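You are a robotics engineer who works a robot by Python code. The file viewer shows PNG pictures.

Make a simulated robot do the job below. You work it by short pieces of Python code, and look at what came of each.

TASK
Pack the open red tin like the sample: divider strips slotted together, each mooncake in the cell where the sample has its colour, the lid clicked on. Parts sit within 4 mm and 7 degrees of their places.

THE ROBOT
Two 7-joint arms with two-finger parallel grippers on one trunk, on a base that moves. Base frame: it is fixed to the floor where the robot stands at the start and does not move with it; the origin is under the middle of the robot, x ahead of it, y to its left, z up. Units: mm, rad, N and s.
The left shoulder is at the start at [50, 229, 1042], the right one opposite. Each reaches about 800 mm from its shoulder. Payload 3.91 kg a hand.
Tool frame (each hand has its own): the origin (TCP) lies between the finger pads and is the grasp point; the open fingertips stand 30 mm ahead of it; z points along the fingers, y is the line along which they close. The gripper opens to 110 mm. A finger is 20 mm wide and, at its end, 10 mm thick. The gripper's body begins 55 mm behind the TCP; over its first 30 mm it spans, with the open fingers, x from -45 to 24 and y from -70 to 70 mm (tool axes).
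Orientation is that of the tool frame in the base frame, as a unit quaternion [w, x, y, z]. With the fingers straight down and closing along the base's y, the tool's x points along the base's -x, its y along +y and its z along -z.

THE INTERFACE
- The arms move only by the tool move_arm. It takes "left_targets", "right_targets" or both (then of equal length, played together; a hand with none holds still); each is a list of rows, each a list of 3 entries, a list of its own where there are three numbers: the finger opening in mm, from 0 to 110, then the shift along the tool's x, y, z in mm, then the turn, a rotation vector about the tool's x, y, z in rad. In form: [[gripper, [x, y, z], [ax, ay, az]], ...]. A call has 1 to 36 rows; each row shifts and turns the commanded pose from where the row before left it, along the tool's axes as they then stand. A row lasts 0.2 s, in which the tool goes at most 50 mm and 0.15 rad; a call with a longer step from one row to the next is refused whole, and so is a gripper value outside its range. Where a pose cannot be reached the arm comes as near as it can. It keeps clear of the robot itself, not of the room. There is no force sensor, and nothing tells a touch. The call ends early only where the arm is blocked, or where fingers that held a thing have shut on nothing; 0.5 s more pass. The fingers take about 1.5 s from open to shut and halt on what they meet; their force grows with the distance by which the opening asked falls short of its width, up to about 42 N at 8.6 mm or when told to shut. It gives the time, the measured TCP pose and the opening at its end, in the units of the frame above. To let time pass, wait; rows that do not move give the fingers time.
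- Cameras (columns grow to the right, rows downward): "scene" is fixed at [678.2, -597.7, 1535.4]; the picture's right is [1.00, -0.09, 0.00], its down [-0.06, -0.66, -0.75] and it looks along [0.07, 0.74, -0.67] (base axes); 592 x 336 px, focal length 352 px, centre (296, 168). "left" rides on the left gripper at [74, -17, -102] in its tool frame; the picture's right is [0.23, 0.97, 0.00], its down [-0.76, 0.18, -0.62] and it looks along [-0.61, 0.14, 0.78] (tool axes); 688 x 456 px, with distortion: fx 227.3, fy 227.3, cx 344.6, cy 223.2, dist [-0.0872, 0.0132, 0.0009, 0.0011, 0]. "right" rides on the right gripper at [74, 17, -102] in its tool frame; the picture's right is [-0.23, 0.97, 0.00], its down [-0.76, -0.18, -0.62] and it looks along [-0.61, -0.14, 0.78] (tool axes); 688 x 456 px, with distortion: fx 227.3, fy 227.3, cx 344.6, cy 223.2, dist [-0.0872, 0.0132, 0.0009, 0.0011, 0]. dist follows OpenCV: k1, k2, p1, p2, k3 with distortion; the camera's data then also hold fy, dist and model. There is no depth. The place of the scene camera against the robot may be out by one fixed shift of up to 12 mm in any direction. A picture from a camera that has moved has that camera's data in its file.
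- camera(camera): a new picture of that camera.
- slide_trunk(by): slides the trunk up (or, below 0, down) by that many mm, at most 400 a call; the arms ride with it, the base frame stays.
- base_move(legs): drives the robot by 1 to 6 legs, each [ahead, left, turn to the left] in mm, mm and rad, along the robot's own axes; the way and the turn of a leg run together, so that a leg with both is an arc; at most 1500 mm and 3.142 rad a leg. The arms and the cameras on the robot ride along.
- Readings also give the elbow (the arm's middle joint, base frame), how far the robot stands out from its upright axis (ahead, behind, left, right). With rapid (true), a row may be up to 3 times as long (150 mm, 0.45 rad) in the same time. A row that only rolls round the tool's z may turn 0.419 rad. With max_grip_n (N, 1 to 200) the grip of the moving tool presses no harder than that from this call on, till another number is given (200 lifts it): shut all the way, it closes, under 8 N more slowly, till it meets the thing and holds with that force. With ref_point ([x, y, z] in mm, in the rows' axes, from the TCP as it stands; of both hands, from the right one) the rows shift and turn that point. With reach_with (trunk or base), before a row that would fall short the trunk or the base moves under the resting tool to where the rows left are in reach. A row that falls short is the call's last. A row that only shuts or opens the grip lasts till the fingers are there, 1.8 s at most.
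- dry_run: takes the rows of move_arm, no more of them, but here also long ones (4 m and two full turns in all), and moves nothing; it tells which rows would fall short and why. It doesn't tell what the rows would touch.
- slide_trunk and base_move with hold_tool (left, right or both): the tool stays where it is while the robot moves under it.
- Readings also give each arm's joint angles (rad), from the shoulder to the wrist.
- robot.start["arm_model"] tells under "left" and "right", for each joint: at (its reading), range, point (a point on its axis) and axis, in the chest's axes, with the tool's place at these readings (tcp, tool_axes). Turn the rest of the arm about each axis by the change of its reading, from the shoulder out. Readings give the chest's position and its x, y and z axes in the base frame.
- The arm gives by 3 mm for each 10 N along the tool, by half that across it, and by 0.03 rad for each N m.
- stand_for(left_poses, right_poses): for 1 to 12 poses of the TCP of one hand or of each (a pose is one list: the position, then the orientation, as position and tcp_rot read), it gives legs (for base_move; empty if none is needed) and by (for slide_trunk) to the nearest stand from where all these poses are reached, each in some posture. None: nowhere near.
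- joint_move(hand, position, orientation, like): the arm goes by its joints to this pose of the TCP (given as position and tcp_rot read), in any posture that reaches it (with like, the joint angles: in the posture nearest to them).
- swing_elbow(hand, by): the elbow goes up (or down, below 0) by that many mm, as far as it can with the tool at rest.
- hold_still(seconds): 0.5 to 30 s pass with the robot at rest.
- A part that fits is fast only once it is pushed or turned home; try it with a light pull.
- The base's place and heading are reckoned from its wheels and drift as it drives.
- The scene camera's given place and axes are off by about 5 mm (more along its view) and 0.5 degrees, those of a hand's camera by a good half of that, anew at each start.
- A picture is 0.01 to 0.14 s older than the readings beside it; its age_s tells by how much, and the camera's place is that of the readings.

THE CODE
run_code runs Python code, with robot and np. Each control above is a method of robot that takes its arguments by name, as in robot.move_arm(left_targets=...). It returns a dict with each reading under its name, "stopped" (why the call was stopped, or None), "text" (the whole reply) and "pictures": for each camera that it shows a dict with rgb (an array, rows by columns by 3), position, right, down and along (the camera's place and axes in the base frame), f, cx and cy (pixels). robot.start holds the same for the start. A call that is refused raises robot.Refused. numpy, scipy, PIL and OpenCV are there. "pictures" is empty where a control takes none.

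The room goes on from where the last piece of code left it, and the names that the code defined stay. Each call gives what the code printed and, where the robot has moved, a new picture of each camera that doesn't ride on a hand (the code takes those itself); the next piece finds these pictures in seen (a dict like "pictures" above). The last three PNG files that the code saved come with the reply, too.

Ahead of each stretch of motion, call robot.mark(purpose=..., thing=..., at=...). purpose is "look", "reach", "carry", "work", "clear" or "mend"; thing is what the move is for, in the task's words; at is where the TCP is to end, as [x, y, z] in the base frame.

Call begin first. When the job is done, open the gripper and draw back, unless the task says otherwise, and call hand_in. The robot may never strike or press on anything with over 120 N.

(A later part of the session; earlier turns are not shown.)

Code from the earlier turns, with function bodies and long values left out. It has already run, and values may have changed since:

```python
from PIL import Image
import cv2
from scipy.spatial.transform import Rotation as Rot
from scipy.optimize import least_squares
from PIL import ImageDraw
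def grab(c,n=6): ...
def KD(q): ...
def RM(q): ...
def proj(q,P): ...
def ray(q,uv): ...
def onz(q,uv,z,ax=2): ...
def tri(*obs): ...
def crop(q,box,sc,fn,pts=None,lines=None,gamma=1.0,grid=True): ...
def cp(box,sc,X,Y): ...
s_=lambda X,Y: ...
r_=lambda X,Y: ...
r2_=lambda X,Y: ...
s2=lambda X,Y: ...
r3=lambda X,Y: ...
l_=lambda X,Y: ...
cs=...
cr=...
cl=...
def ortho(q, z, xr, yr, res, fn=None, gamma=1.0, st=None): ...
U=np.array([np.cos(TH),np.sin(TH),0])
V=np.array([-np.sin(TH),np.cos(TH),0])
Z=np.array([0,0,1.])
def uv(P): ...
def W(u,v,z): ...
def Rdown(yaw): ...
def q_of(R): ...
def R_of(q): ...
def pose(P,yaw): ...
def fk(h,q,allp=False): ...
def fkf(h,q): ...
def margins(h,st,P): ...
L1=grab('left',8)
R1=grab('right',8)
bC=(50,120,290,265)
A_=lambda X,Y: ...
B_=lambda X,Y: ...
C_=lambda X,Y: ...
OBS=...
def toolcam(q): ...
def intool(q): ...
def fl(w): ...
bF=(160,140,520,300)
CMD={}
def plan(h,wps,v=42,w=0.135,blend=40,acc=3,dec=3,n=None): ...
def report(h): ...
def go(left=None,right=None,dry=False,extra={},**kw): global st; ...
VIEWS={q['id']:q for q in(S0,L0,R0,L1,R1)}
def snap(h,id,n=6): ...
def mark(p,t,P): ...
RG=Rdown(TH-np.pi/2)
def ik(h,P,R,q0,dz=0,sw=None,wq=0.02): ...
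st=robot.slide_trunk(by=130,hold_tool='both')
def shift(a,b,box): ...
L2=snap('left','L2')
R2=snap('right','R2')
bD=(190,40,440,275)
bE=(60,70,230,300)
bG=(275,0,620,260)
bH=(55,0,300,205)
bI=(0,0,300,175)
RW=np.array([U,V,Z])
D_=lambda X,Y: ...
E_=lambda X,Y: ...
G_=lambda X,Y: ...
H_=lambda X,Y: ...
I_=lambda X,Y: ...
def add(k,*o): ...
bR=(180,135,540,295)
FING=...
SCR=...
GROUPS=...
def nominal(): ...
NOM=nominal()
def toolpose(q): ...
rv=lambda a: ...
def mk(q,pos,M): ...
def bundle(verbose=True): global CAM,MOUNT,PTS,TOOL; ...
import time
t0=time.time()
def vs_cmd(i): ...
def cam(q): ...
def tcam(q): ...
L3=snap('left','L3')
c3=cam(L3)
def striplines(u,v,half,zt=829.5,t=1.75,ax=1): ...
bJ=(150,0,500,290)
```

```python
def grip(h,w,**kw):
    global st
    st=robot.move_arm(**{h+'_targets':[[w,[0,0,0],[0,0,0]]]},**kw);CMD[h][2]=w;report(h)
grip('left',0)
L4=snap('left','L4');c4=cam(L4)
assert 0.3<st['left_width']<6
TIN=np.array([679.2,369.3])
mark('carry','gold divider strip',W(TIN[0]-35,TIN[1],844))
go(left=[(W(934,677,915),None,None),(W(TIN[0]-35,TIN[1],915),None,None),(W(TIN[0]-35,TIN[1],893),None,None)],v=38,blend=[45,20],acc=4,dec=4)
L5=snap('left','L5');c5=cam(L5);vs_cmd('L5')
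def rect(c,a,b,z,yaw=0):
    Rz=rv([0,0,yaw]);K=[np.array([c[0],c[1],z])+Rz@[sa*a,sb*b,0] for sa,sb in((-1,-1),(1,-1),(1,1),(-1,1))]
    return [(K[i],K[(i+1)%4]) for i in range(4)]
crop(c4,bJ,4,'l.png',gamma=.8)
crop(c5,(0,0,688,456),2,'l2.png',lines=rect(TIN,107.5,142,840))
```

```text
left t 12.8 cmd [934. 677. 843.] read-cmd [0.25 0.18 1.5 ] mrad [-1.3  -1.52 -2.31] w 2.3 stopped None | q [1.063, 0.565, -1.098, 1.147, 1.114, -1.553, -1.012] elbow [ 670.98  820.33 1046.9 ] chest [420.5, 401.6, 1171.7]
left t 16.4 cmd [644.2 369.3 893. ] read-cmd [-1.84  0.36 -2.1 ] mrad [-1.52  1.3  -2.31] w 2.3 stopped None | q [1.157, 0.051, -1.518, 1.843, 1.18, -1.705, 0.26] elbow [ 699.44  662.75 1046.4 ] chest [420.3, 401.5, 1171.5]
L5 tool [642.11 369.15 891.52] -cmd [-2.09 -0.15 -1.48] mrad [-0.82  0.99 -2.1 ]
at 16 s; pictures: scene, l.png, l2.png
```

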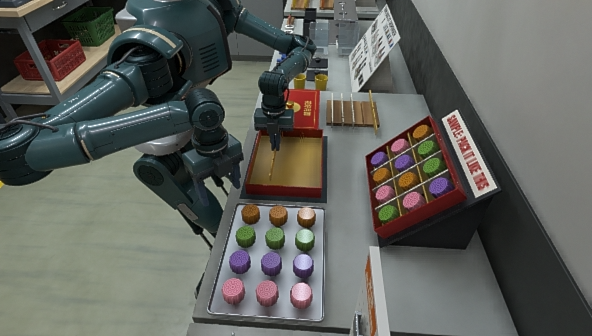

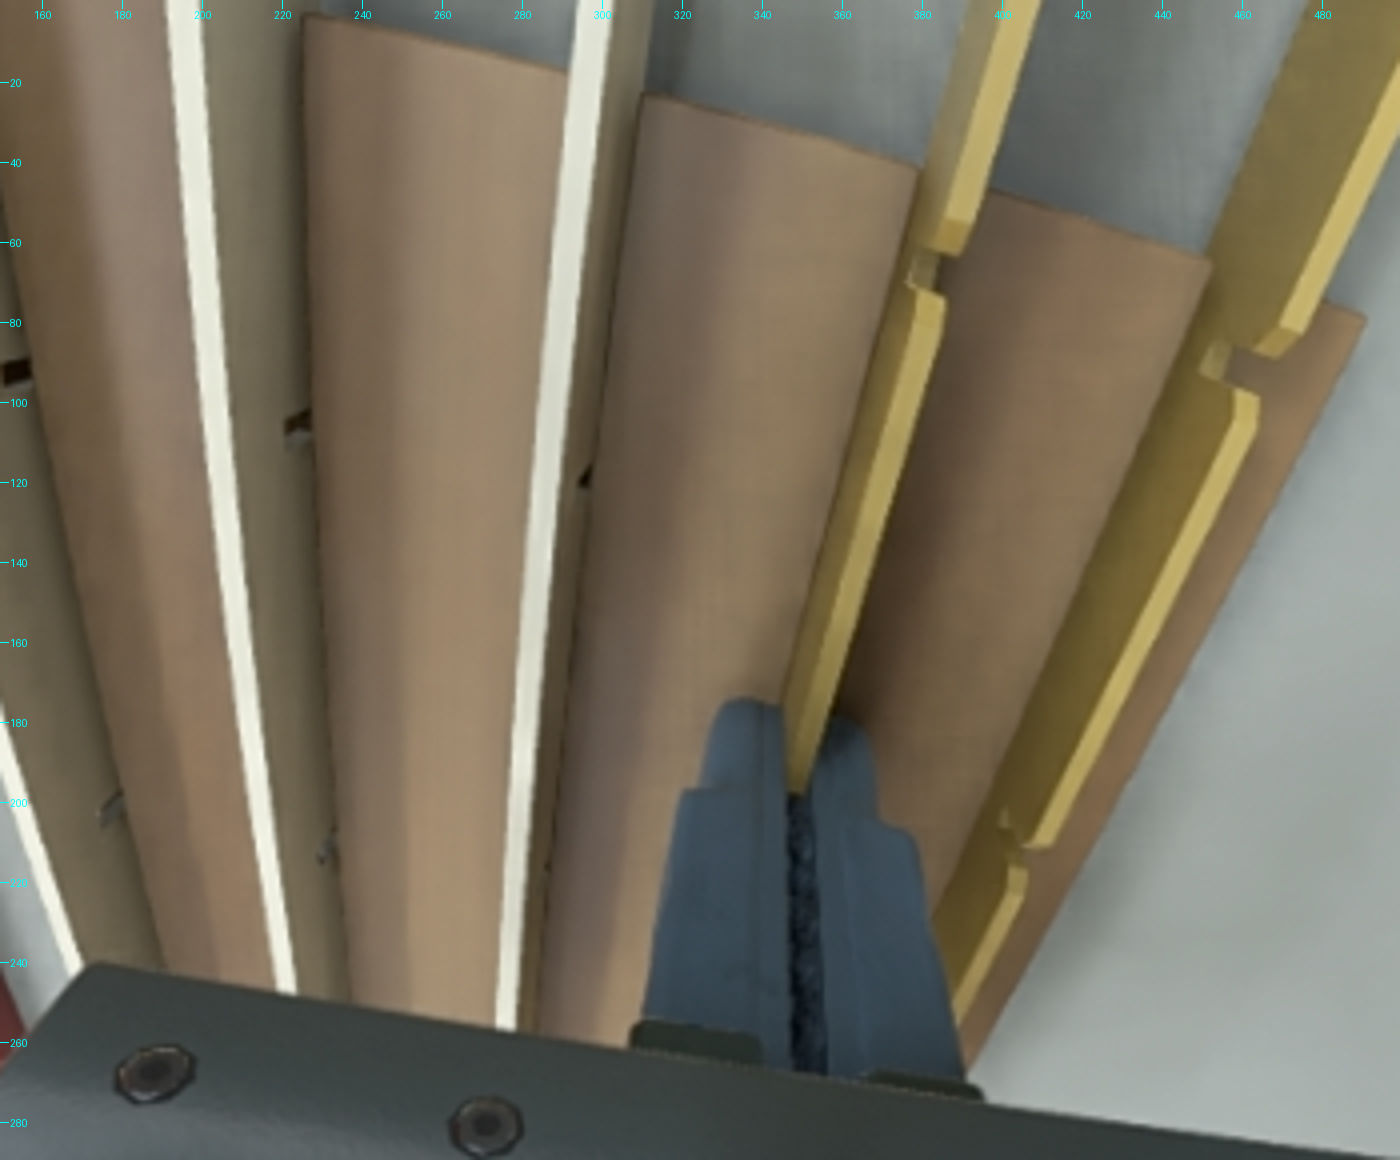

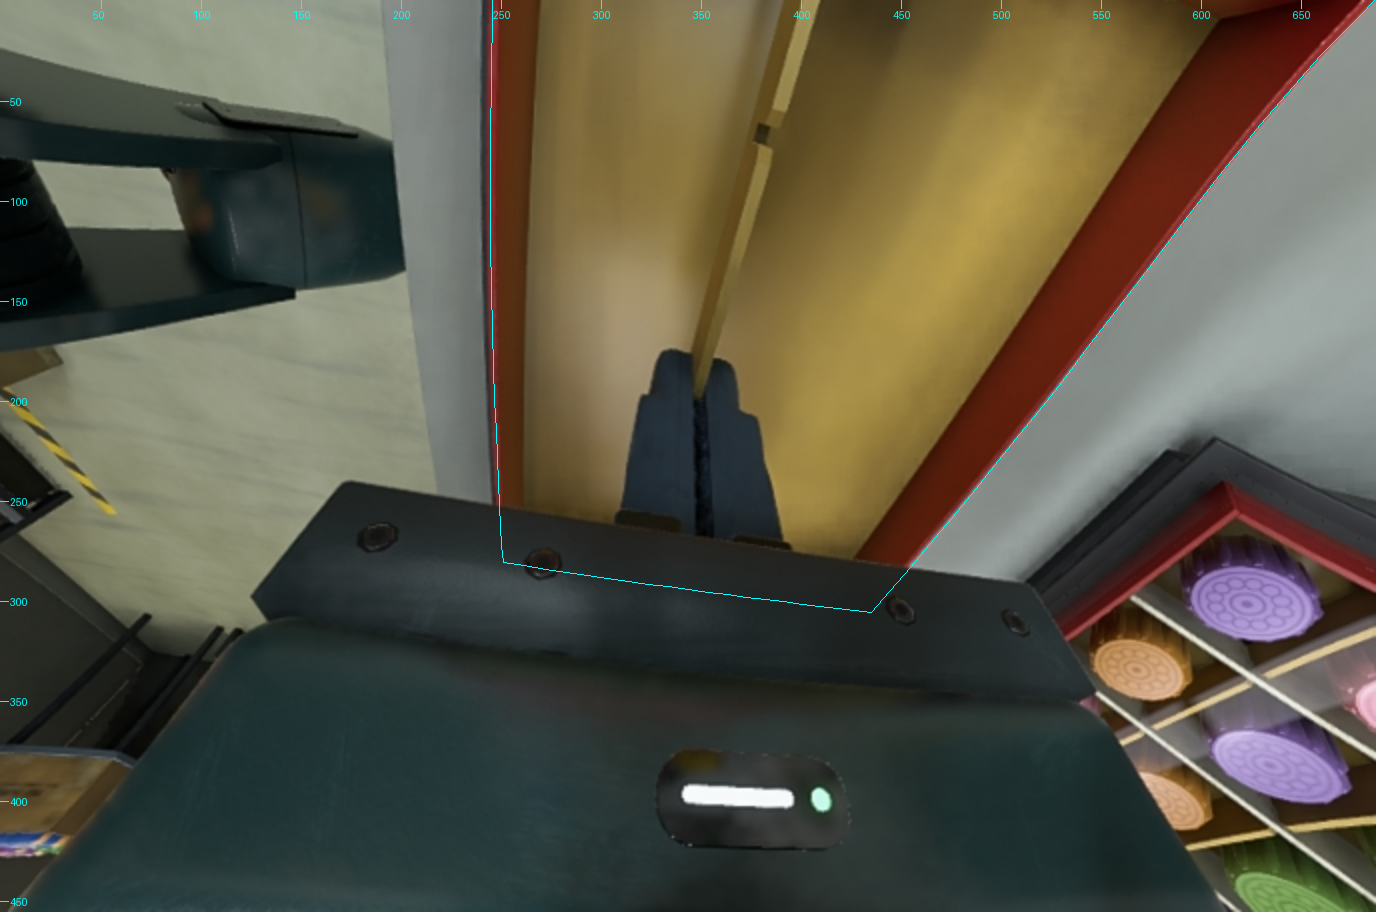

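```python
from scipy.ndimage import map_coordinates,gaussian_filter1d
def handmask(q,w=None,extra=None):
    h=q['name'];m=np.ones((456,688),np.uint8)
    if h=='scene': return np.ones((336,592),np.uint8)
    body={'left':[(0,456),(112,316),(110,275),(140,236),(172,236),(520,287),(555,343),(625,456)],'right':[(100,456),(108,415),(156,328),(183,272),(520,219),(548,232),(572,272),(668,415),(668,456)]}[h]
    cv2.fillPoly(m,[np.array(body,np.int32)],0)
    w=VIEWS[q['id']]['st'][h+'_width'] if w is None else w;tc=tcam(q)
    for s in(1,-1):
        P=[[sx*11,s*(w/2+t),z] for sx in(1,-1) for t,z in((-1,31),(11,31),(16,8),(19,-40),(-1,-40))]
        cv2.fillConvexPoly(m,cv2.convexHull(proj(tc,P).round().astype(np.int32)),0)
    if extra is not None: cv2.fillConvexPoly(m,cv2.convexHull(proj(tc,extra).round().astype(np.int32)),0)
    return cv2.erode(m,np.ones((7,7),np.uint8),borderValue=0)
def edgepts(c,P,T,mask,rng=3,thr=8,wt=None,sign=0):
    """P: 3D points, T: 3D tangents -> idx, measured pixel, normal"""
    p=proj(c,P);t=proj(c,P+T*.5)-p;t/=np.linalg.norm(t,axis=1,keepdims=True);n=np.c_[-t[:,1],t[:,0]]
    X=(P-c['position'])@RM(c).T
    H,Wd=mask.shape;ok=(p[:,0]>3)&(p[:,0]<Wd-4)&(p[:,1]>3)&(p[:,1]<H-4)&(X[:,2]>0.35*np.linalg.norm(X,axis=1))
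    ok[ok]=mask[p[ok,1].round().astype(int),p[ok,0].round().astype(int)]>0
    s=np.arange(-rng-2,rng+2.01,.25);im=c['rgb'].astype(np.float32);I=[];M=[]
    for i in np.where(ok)[0]:
        pp=(p[i]+s[None,:,None]*n[i]+np.array([-1.5,-.5,.5,1.5])[:,None,None]*t[i]).astype(np.float32)
        pr=cv2.remap(im,pp[...,0],pp[...,1],cv2.INTER_LINEAR).mean(0)
        g=gaussian_filter1d(pr,2.2,axis=0,order=1)*4
        g=np.linalg.norm(g*[.55,.77,.33],axis=1) if wt is None else (np.abs(g@wt) if sign==0 else sign*(g@wt))
        k=8+np.argmax(g[8:-8])
        if g[k]<thr or g[k]<g[k-1] or g[k]<g[k+1]:continue
        o=s[k]+.25*.5*(g[k-1]-g[k+1])/(g[k-1]-2*g[k]+g[k+1]);I.append(i);M.append(p[i]+o*n[i])
    return np.array(I,int),np.array(M).reshape(-1,2),n[I].reshape(-1,2)
def sample(lines,ns):
    P=[];T=[];Lb=[]
    for j,((a,b),n) in enumerate(zip(lines,ns)):
        a=np.array(a,float);b=np.array(b,float);t=(np.arange(n)+.5)/n
        P.append(a+t[:,None]*(b-a));T.append(np.tile((b-a)/np.linalg.norm(b-a),(n,1)));Lb+=[j]*n
    return np.vstack(P),np.vstack(T),np.array(Lb)
def camd(q,d,Mo=None):
    P,Rt=toolpose(q) if 'tp' not in q else q['tp'];q['tp']=(P,Rt);P=P+d[:3];Rt=rv(np.array(d[3:])/1000)@Rt;p,M=(Mo or MOUNT)[q['name']]
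    c=mk(q,P+Rt@p,M@Rt.T);c['tool']=(P,Rt);return c
def edgefit(model,x0,sig,masks,rngs=(3,2,1.5),step=4,sp=.8,thr=8,show=True,extra=None):
    """model(x)->list of (cam,lines)"""
    x=np.array(x0,float);x0=x.copy();sig=np.array(sig,float)
    for rng in rngs:
        ME=[]
        for (c,L),m in zip(model(x),masks):
            ns=[max(1,int(np.linalg.norm(np.array(b)-a)/step)) for a,b in L];P,T,Lb=sample(L,ns);I,M,n=edgepts(c,P,T,m,rng,thr);ME.append((ns,I,M,n,Lb[I]))
        def res(x): return [((proj(c,sample(L,ns)[0][I])-M)*n).sum(1) if len(I) else np.zeros(0) for (c,L),(ns,I,M,n,_) in zip(model(x),ME)]
        def f(x):
            e=np.concatenate(res(x));e=np.sign(e)*.5*np.sqrt(np.log1p((e/.5)**2))
            return np.r_[e/sp,(x-x0)/sig,extra(x) if extra else []]
        s=least_squares(f,x,max_nfev=20,x_scale=sig);x=s.x
    sd=np.sqrt(np.diag(np.linalg.inv(s.jac.T@s.jac)))
    if show:
        for (c,L),e,me in zip(model(x),res(x),ME):
            print(' ',c['id'],' '.join('%d:n%d %.2f/%.2f'%(j,(me[4]==j).sum(),np.median(e[me[4]==j]),np.median(np.abs(e[me[4]==j]))) for j in np.unique(me[4])) if len(L)<25 else (len(e),np.median(np.abs(e))))
    return x,sd
def tinlines(c,g):
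    cu,cv,yaw,a,b,zr,t,zf=g;L=rect((cu,cv),a,b,zr,yaw/1000);F=rect((cu,cv),a-t,b-t,zf,yaw/1000);p=c['position']
    vis=[p[1]>cv-b+5,p[0]<cu+a-5,p[1]<cv+b-5,p[0]>cu-a+5]
    return L+[f for f,v_ in zip(F,vis) if v_]
STRIPBOX=[[x,y,z] for x in(-140,-60,0,60,100) for y in(-3,3) for z in(12,46)]
qs=[R1,R2,L1,L2,L5]
def model(x):
    C=[camd(q,x[8+6*j:14+6*j]) for j,q in enumerate(qs)];return [(c,tinlines(c,x[:8])) for c in C]
x,sd=edgefit(model,[679.2,369.3,0,107.3,142,840,2,801]+[0]*6*len(qs),[3,3,10,2,2,2,1,3]+[.45,.45,.45,1,1,1]*len(qs),[handmask(q,extra=STRIPBOX if q is L5 else None) for q in qs])
print(x[:8],sd[:8]);print(x[8:].reshape(-1,6));TG=x[:8]
c5=camd(L5,x[-6:]);print(c5['tool'][0],Rot.from_matrix(c5['tool'][1]@(RW@RG.as_matrix()).T).as_rotvec()*1000)
cR1=camd(R1,x[8:14]);cR2=camd(R2,x[14:20])
ims=[ortho(cR1,z,(625,735),vr,.12,gamma=.7) for z in(801,820) for vr in((485,520),(220,255))]+[ortho(cR2,820,(625,735),(220,255),.12,gamma=.7)]
def hcat(ims,fn):
    o=Image.new('RGB',(sum(i.width+4 for i in ims),max(i.height for i in ims)));x=0
    for i in ims:o.paste(i,(x,0));x+=i.width+4
    o.save(fn)
hcat(ims,'r.png')
bK=(340,0,440,130)
crop(L4,bK,8,'a.png',gamma=.7);crop(L5,bK,8,'b.png',gamma=.7);hcat([Image.open('a.png'),Image.open('b.png')],'l.png')
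import os;os.remove('a.png');os.remove('b.png')
```

```text
R1 0:n21 -0.11/0.11 1:n65 -0.08/0.09 2:n23 1.19/1.19 4:n44 0.04/0.07 5:n68 0.06/0.08 6:n29 -0.19/0.19
  R2 0:n43 0.01/0.05 1:n22 0.10/0.10 4:n26 -0.10/0.10
  L1 1:n25 -0.00/0.06 2:n29 -0.04/0.15 5:n23 -0.04/0.05
  L2 2:n15 1.39/1.39 3:n20 0.25/0.32 5:n5 -0.24/0.24
  L5 1:n54 0.04/0.15 3:n25 -0.01/0.04 5:n64 0.04/0.04 7:n49 -0.02/0.09
[678.89 369.05  -3.34 107.82 142.45 840.24   2.99 804.86] [0.3  0.36 0.94 0.3  0.22 0.38 0.17 0.55]
[[-0.18 -0.21 -0.18 -0.46  0.02 -0.5 ]
 [-0.07 -0.02 -0.02 -0.14  0.2   0.05]
 [-0.2   0.08 -0.2   0.56  0.14 -0.63]
 [-0.15  0.16  0.04 -0.01  0.18 -0.49]
 [ 0.61 -0.    0.25 -0.94 -0.53  0.77]]
[642.71 369.15 891.78] [-1.76  0.46 -1.33]
at 16 s; pictures: r.png, l.png
```

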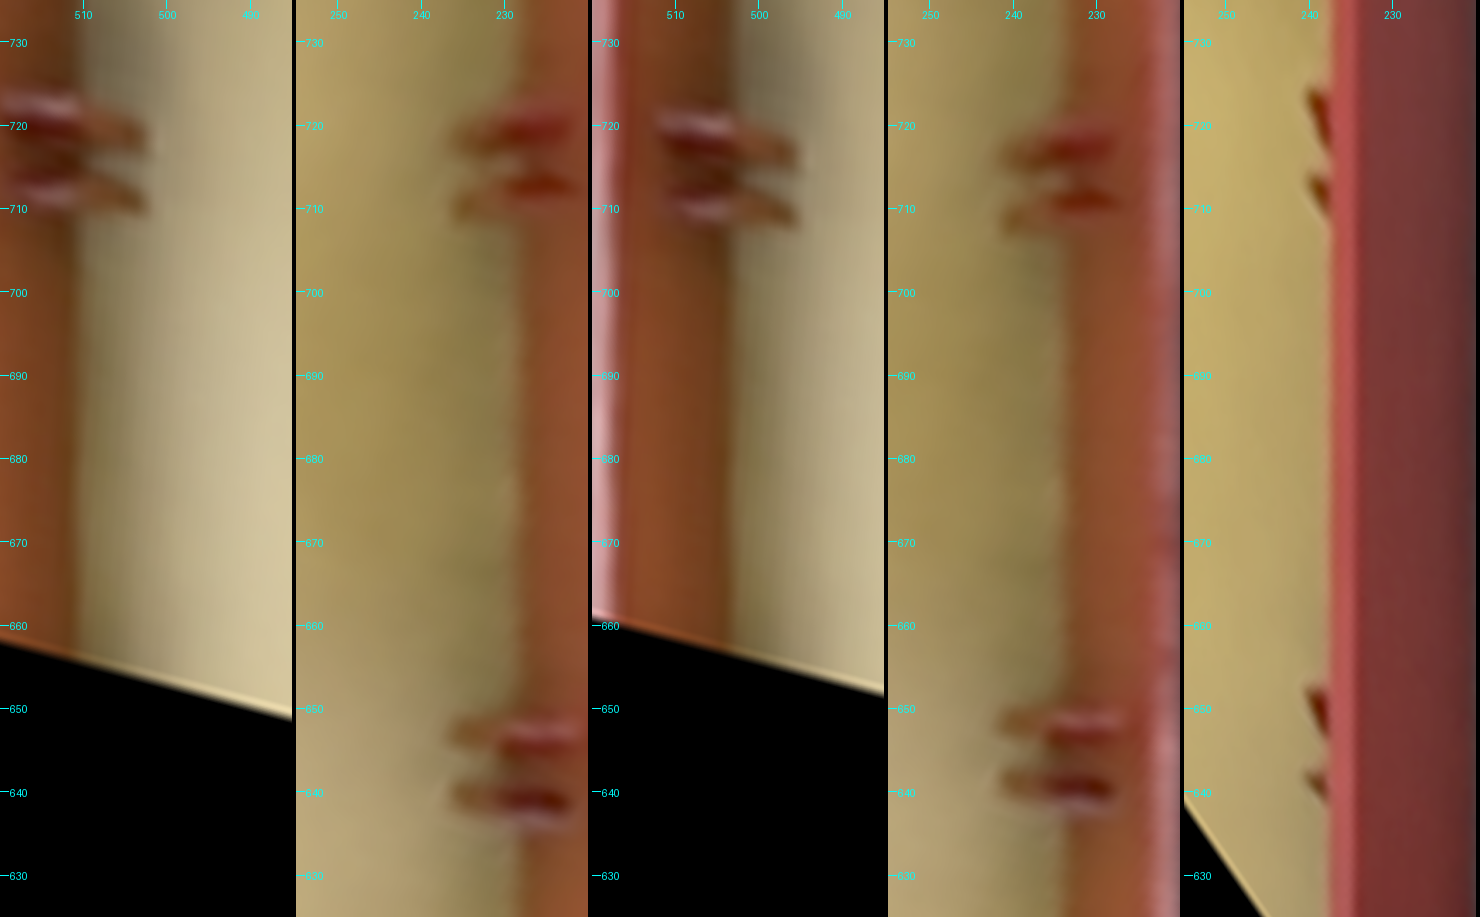

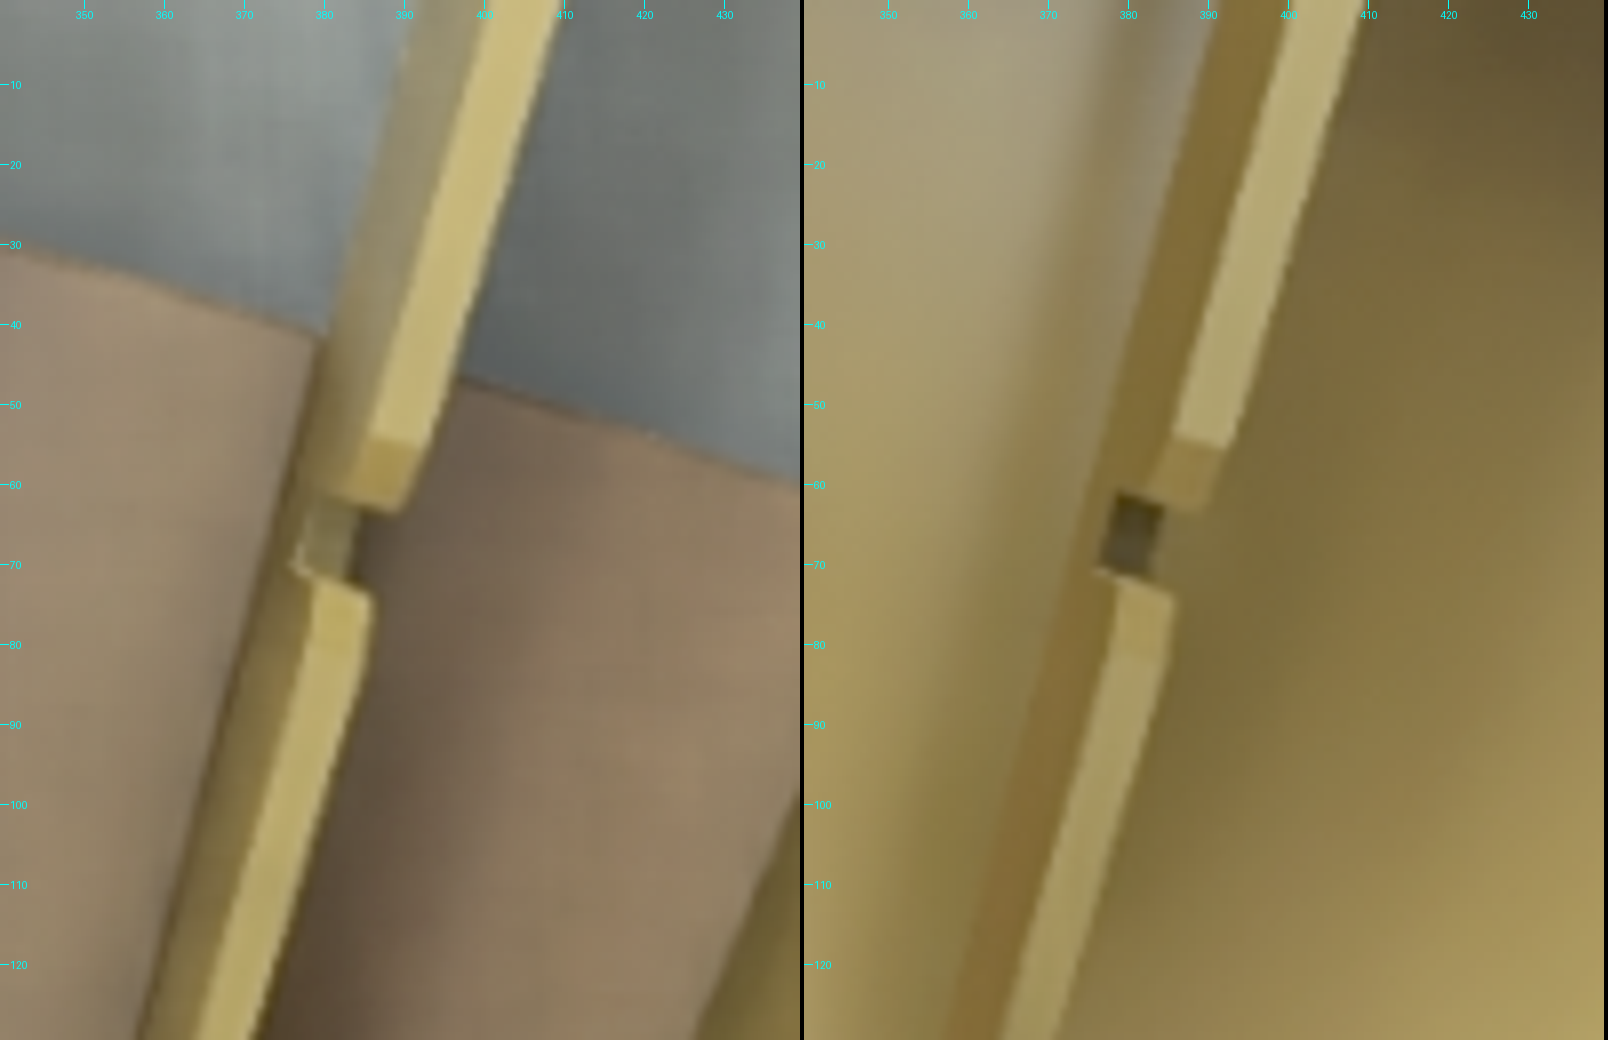

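```python
tc=tcam(L5)
for X,Y in[(1174,435),(1227,449),(1112,648),(1167,659),(1283,5),(1361,5),(1003,1035),(1056,1035)]:
    print(onz(tc,cp(bK,8,X-804,Y),14.))
# strip heights: fit the top edges in the rack over three views
qs=[R1,L1,L2,L3]
def model(x):
    out=[]
    for j,q in enumerate(qs):
        c=camd(q,x[15+6*j:21+6*j]);L=[]
        for k in range(5):
            for s in(1,-1):
                sp=[(-95,95)] if k<3 else [(-130,-78),(-62,-8),(8,62),(78,130)]
                for a,b in sp: L.append(([x[k]+s*x[11]-x[5+k]/1000*a,677+a,x[10]],[x[k]+s*x[11]-x[5+k]/1000*b,677+b,x[10]]))
        out.append((c,L))
    return out
x,sd=edgefit(model,[819.8,858,896,933.6,972,0,0,0,0,0,830,1.5,0,0,0]+[0]*6*len(qs),[2]*5+[6]*5+[3,.5,1,1,1]+[.45,.45,.45,1,1,1]*len(qs),[handmask(q) for q in qs],rngs=(1.5,1,1),step=6)
print(x[:12],sd[:12]);print(x[15:].reshape(-1,6));RK=x[:12]
c3=camd(L3,x[-6:]);c2=camd(L2,x[-12:-6]);c1=camd(L1,x[-18:-12]);cr1=camd(R1,x[15:21])
def side(c,u,vr,zr,res,gamma=.8,ax=0):
    vs=np.arange(vr[1],vr[0],-res);zs=np.arange(zr[1],zr[0],-res);Zz,Vv=np.meshgrid(zs,vs,indexing='ij')
    P=np.c_[np.full(Zz.size,u),Vv.ravel(),Zz.ravel()]
    if ax==1:P=P[:,[1,0,2]]
    p=proj(c,P).astype(np.float32)
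    im=Image.fromarray(cv2.remap((255*(c['rgb']/255.)**gamma).astype(np.uint8),p[:,0].reshape(Zz.shape),p[:,1].reshape(Zz.shape),cv2.INTER_CUBIC));d=ImageDraw.Draw(im)
    for v_ in range(int(vr[0]//10+1)*10,int(vr[1]),10): X=(vr[1]-v_)/res;d.line([X,0,X,8],fill=(0,255,255));d.text((X-8,9),str(v_),fill=(0,255,255))
    for z_ in range(int(zr[0]//10+1)*10,int(zr[1]),10): Y=(zr[1]-z_)/res;d.line([0,Y,8,Y],fill=(0,255,255));d.text((10,Y-5),str(z_),fill=(0,255,255))
    return im
def vcat(ims,fn):
    o=Image.new('RGB',(max(i.width for i in ims),sum(i.height+4 for i in ims)));y=0
    for i in ims:o.paste(i,(0,y));y+=i.height+4
    o.save(fn)
vcat([side(c,u-1.5,(527,827),(790,840),.2) for c,u in[(cr1,RK[3]),(c1,RK[3]),(c3,RK[4]),(cr1,RK[0]),(c1,RK[0]),(c3,RK[0]+3)]],'l.png')
```

```text
[75.04 -0.88 14.  ]
[75.12  1.94 14.  ]
[64.9  -0.98 14.  ]
[65.1   2.04 14.  ]
[92.89 -1.46 14.  ]
[93.81  2.04 14.  ]
[43.76 -1.03 14.  ]
[44.5   2.04 14.  ]
  R1 0:n31 -0.21/0.21 1:n31 0.16/0.16 2:n31 -0.27/0.27 3:n31 0.20/0.20 4:n31 -0.28/0.28 5:n31 0.29/0.29 6:n5 -0.34/0.34 7:n9 -0.34/0.34 8:n9 -0.35/0.35 10:n4 0.36/0.36 11:n9 0.32/0.32 12:n9 0.31/0.31 13:n8 0.11/0.11 19:n9 0.29/0.29 20:n9 0.27/0.27 21:n8 0.12/0.12
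  L1 0:n17 -0.23/0.23 1:n18 0.22/0.22 2:n8 -0.35/0.35 3:n11 0.24/0.24 4:n3 -0.25/0.25 5:n2 0.41/0.41 10:n4 0.03/0.05
  L2 0:n18 -0.02/0.07 1:n19 0.03/0.09 2:n12 -0.02/0.08 3:n12 0.00/0.11 4:n31 -0.05/0.08 5:n31 0.02/0.04 6:n6 -0.09/0.09 7:n9 -0.09/0.09 8:n9 -0.06/0.06 9:n8 0.05/0.05 10:n6 0.29/0.29 11:n9 0.04/0.04 12:n9 0.04/0.04 13:n8 0.04/0.07 14:n6 -0.16/0.16 15:n9 -0.04/0.04 16:n9 0.06/0.06 17:n8 0.08/0.08 18:n6 0.05/0.06 19:n9 0.06/0.06 20:n9 -0.01/0.02 21:n8 0.00/0.05
  L3 0:n19 0.12/0.12 1:n19 -0.10/0.10 2:n20 0.12/0.12 3:n20 -0.12/0.12 4:n15 0.14/0.14 5:n17 -0.10/0.12 7:n6 0.13/0.13 8:n9 0.12/0.12 9:n2 0.02/0.02 11:n6 -0.02/0.04 12:n9 -0.15/0.15 13:n2 -0.48/0.48 16:n9 0.15/0.15 17:n4 -0.01/0.04 20:n9 -0.14/0.14 21:n4 -0.37/0.37
[820.02 857.84 895.72 933.5  971.35  -2.06  -2.67  -2.57  -3.36  -3.3  832.26   1.64] [0.29 0.28 0.29 0.32 0.38 1.75 1.68 1.56 1.35 1.57 0.49 0.03]
[[ 0.25 -0.    0.31  0.54 -0.78 -0.39]
 [ 0.09 -0.    0.06 -0.08 -0.13  0.12]
 [ 0.43 -0.    0.01  0.03 -0.35 -0.3 ]
 [-0.72  0.   -0.42 -0.12  0.12  0.76]]
at 16 s; pictures: l.png
```

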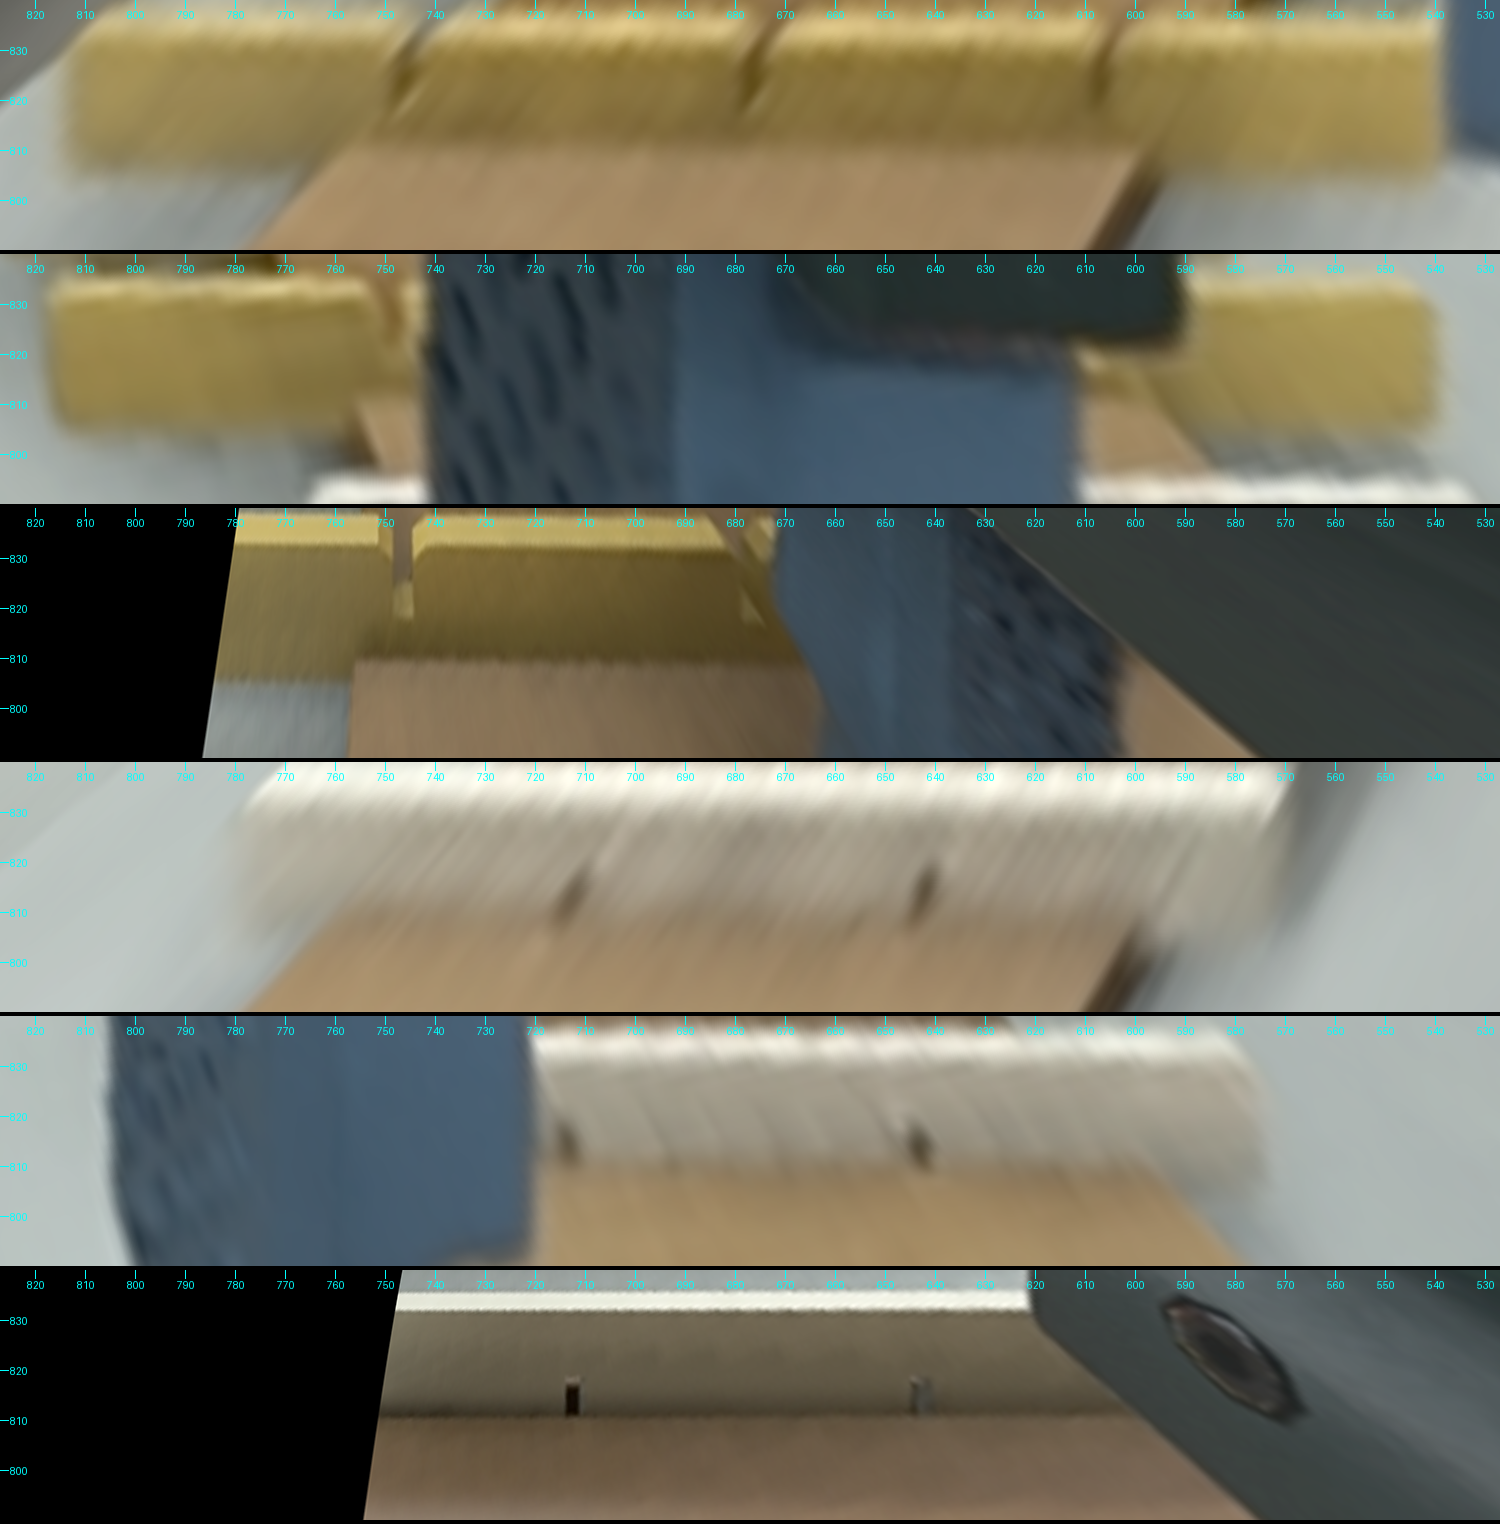

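```python
def Ryaw(R,mrad): return Rot.from_euler('z',mrad/1000)*R
go(left=[(W(645.0,369.2,885),Ryaw(RG,-2),None),(W(645.0,369.2,845.5),None,None)],v=9,blend=4,acc=2,dec=3)
L6=snap('left','L6')
def loc(q,extra=None,g=None,show=True,more=[]):
    g=TG if g is None else g
    def model(x): c=camd(q,x);return [(c,tinlines(c,g)+more)]
    x,sd=edgefit(model,[0]*6,[.6,.6,.6,1.2,1.2,1.5],[handmask(q,extra=extra)],show=show)
    c=camd(q,x);P,Rt=c['tool'];cm=q['cmd']
    print(q['id'],'fit d',x,'tool',P,'-cmd',P-uv(cm[0]),'mrad vs cmd',Rot.from_matrix(Rt@(RW@cm[1].as_matrix()).T).as_rotvec()*1000);return c
c6=loc(L6,STRIPBOX)
print('strip shift in hand',shift(L5,L6,(372,45,398,90)))
crop(c6,(0,0,688,456),2,'l2.png',lines=tinlines(c6,TG))
S=snap('scene','S2');crop(S,(235,115,335,205),12,'s.png',gamma=.8)
R=snap('right','R2b');crop(R,(460,0,688,130),6,'r.png',gamma=.8)
```

```text
left t 18.0 cmd [645.  369.2 845.5] read-cmd [-0.56  1.4   0.1 ] mrad [-2.82 -0.22 -0.31] w 2.3 stopped None | q [1.093, 0.063, -1.59, 1.784, 1.094, -1.623, 0.218] elbow [ 694.08  666.44 1029.2 ] chest [420.2, 401.5, 1171.5]
  L6 1:n31 -0.17/0.17 3:n29 0.06/0.07 5:n50 0.13/0.13 7:n39 -0.01/0.05
L6 fit d [-0.57  0.    0.39 -0.   -0.05 -0.17] tool [644.41 370.19 846.23] -cmd [-0.59  0.99  0.73] mrad vs cmd [-2.5   0.36  0.63]
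strip shift in hand [-0.32  0.2 ]
at 18 s; pictures: scene, l2.png, s.png, r.png
```

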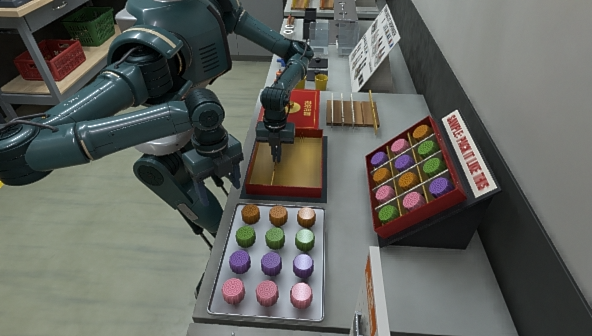

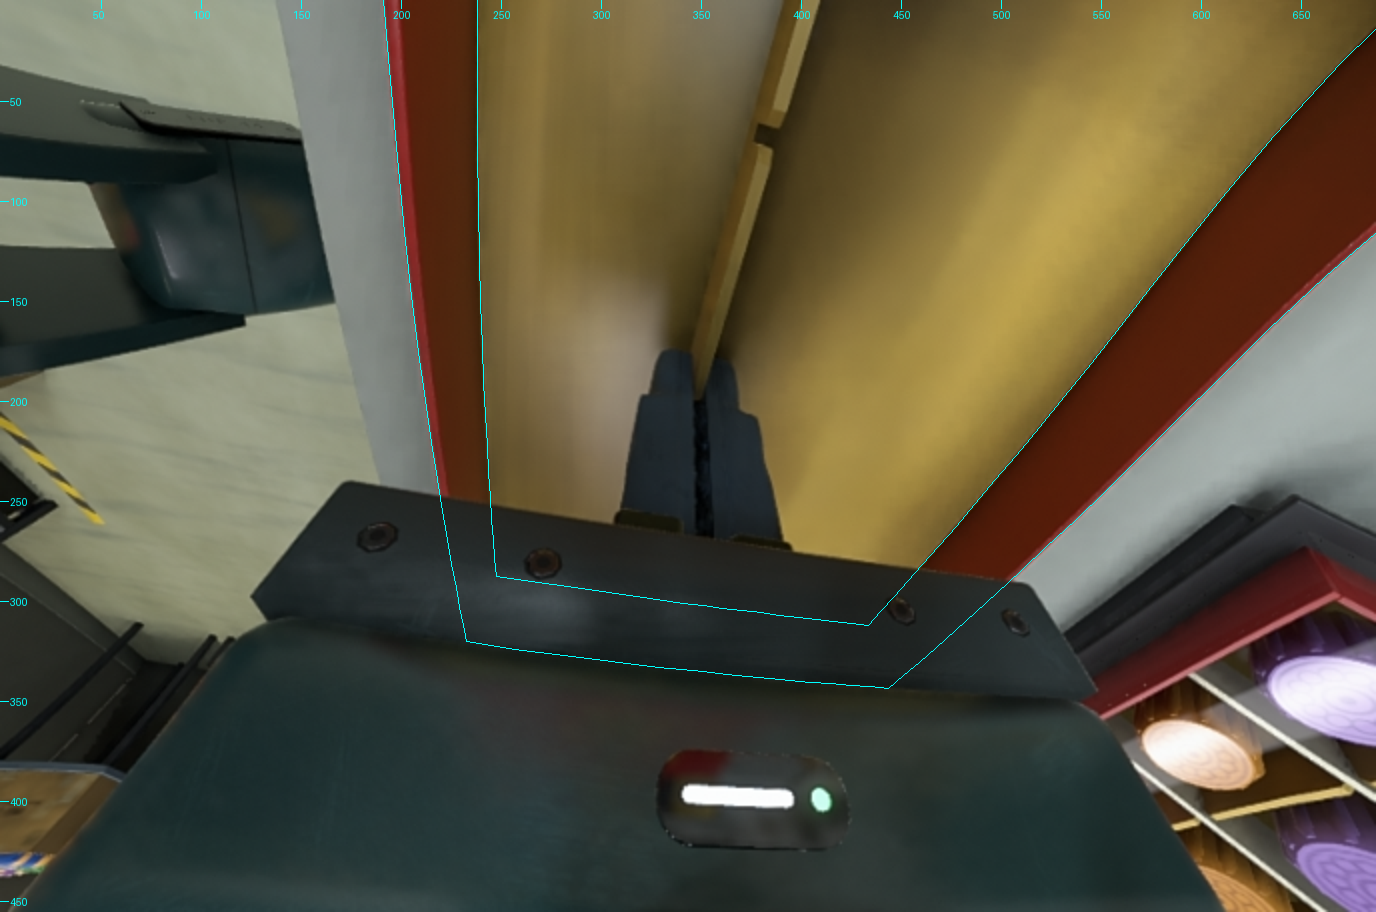

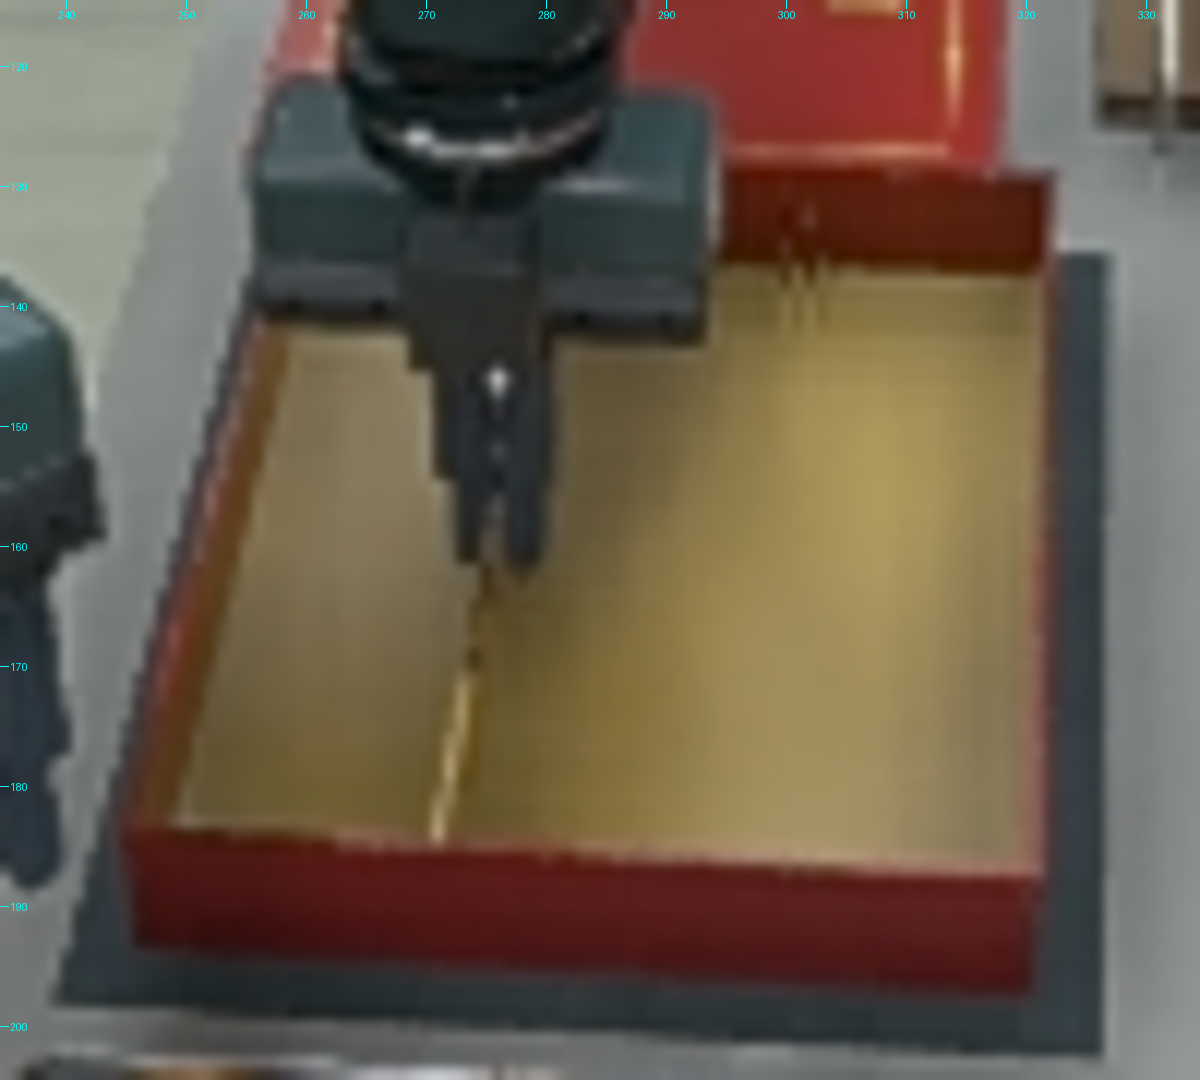

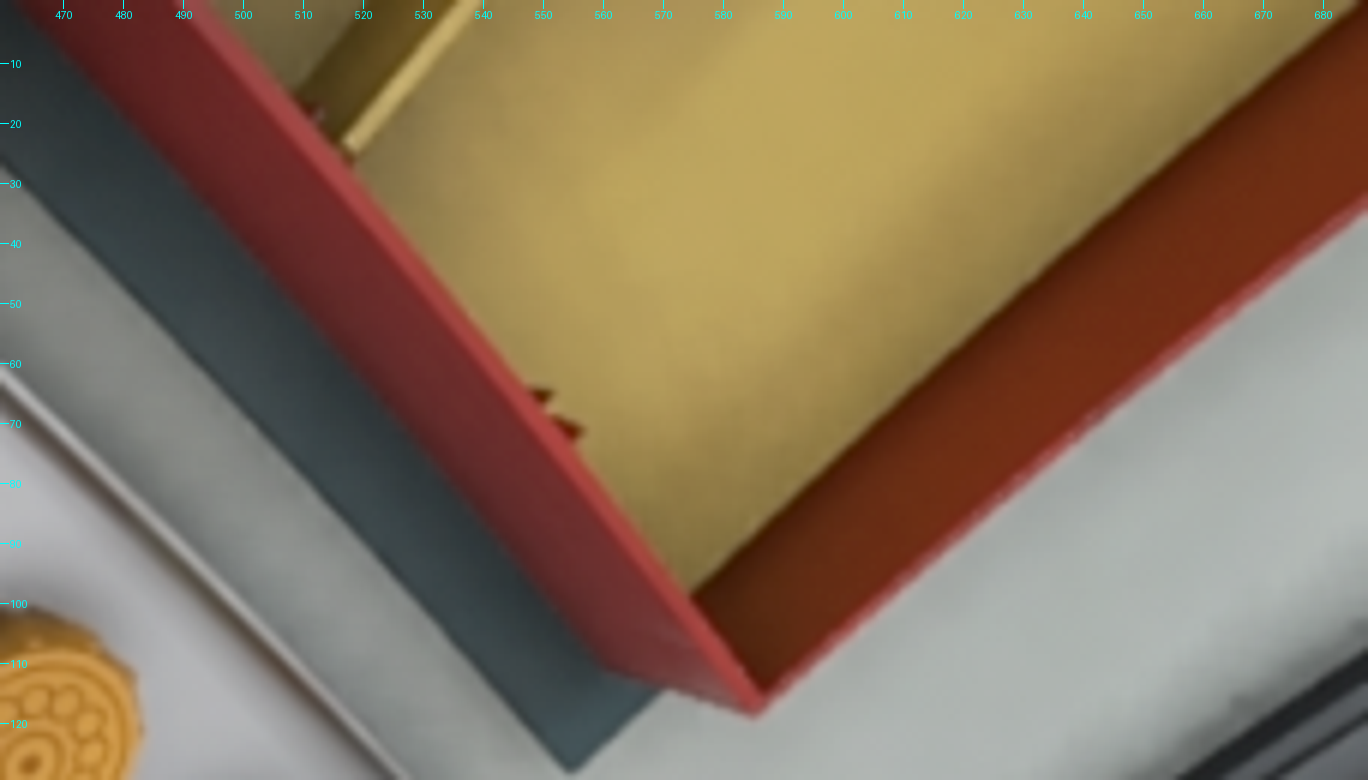

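```python
mark('work','gold divider strip',W(644.6,368.8,842))
go(left=[(W(644.6,368.8,842),None,None)],v=3,acc=1,dec=1)
L7=snap('left','L7');c7=loc(L7,STRIPBOX);print('strip shift in hand',shift(L6,L7,(372,45,398,90)))
mark('clear','gold divider strip',W(644.6,368.8,895))
grip('left',24)
L8=snap('left','L8');c8=loc(L8,STRIPBOX)
RG2=Ryaw(RG,-1.5)
mark('reach','second gold divider strip',W(971.3,676.6,843))
go(left=[(W(644.6,368.8,900),None,None),(W(971.3,676.6,900),RG2,None),(W(971.3,676.6,843),None,None)],v=42,blend=[30,30],acc=3,dec=4)
L9=snap('left','L9');c9=cam(L9);vs_cmd('L9')
crop(c8,bJ,3,'l.png',gamma=.7,lines=striplines(643.9,369,138,832.5,1.5))
crop(tcam(L9),bJ,4,'l2.png',gamma=.8,pts=[[65,-1,12.5],[65,2,12.5],[75,-1,12.5],[75,2,12.5],[5,-1,12.5],[5,2,12.5],[-5,-1,12.5],[-5,2,12.5]])
S=snap('scene','S2');crop(S,(235,115,335,205),12,'s.png',gamma=.8)
```

```text
left t 18.5 cmd [644.6 368.8 842. ] read-cmd [-0.87  1.18  2.  ] mrad [-1.3  -1.52 -0.31] w 2.3 stopped None | q [1.093, 0.061, -1.592, 1.784, 1.091, -1.621, 0.22] elbow [ 693.96  662.78 1030.9 ] chest [420.1, 401.5, 1171.5]
  L7 1:n31 -0.16/0.16 3:n28 0.03/0.07 5:n49 0.14/0.14 7:n39 -0.00/0.06
L7 fit d [ 0.05  0.    0.58 -0.79 -0.33  0.12] tool [644.21 369.71 845.5 ] -cmd [-0.39  0.91  3.5 ] mrad vs cmd [-1.09 -0.98  0.93]
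strip shift in hand [ 0.01 -0.04]
left t 19.5 cmd [644.6 368.8 842. ] read-cmd [-1.22  0.82  1.2 ] mrad [-1.3  -1.52 -0.31] w 23.9 stopped None | q [1.089, 0.059, -1.597, 1.784, 1.086, -1.62, 0.223] elbow [ 690.22  664.6  1027.5 ] chest [420.2, 401.4, 1171.4]
  L8 1:n29 -0.17/0.17 3:n27 0.05/0.09 5:n48 0.12/0.12 7:n38 -0.01/0.08
L8 fit d [-0.83  0.   -0.29 -0.55  0.3   0.01] tool [643.04 369.62 843.6 ] -cmd [-1.56  0.82  1.6 ] mrad vs cmd [-1.54 -1.2   0.89]
left t 23.1 cmd [971.3 676.6 843. ] read-cmd [-2.92  1.25  0.5 ] mrad [-1.3  -1.52 -2.1 ] w 23.9 stopped None | q [1.25, 0.485, -1.393, 0.885, 1.335, -1.41, -1.103] elbow [ 695.77  795.47 1088.9 ] chest [420.2, 401.4, 1171.8]
L9 tool [969.73 677.39 843.99] -cmd [-1.57  0.79  0.99] mrad [-0.67 -1.62 -0.51]
at 23 s; pictures: scene, l.png, l2.png, s.png
```

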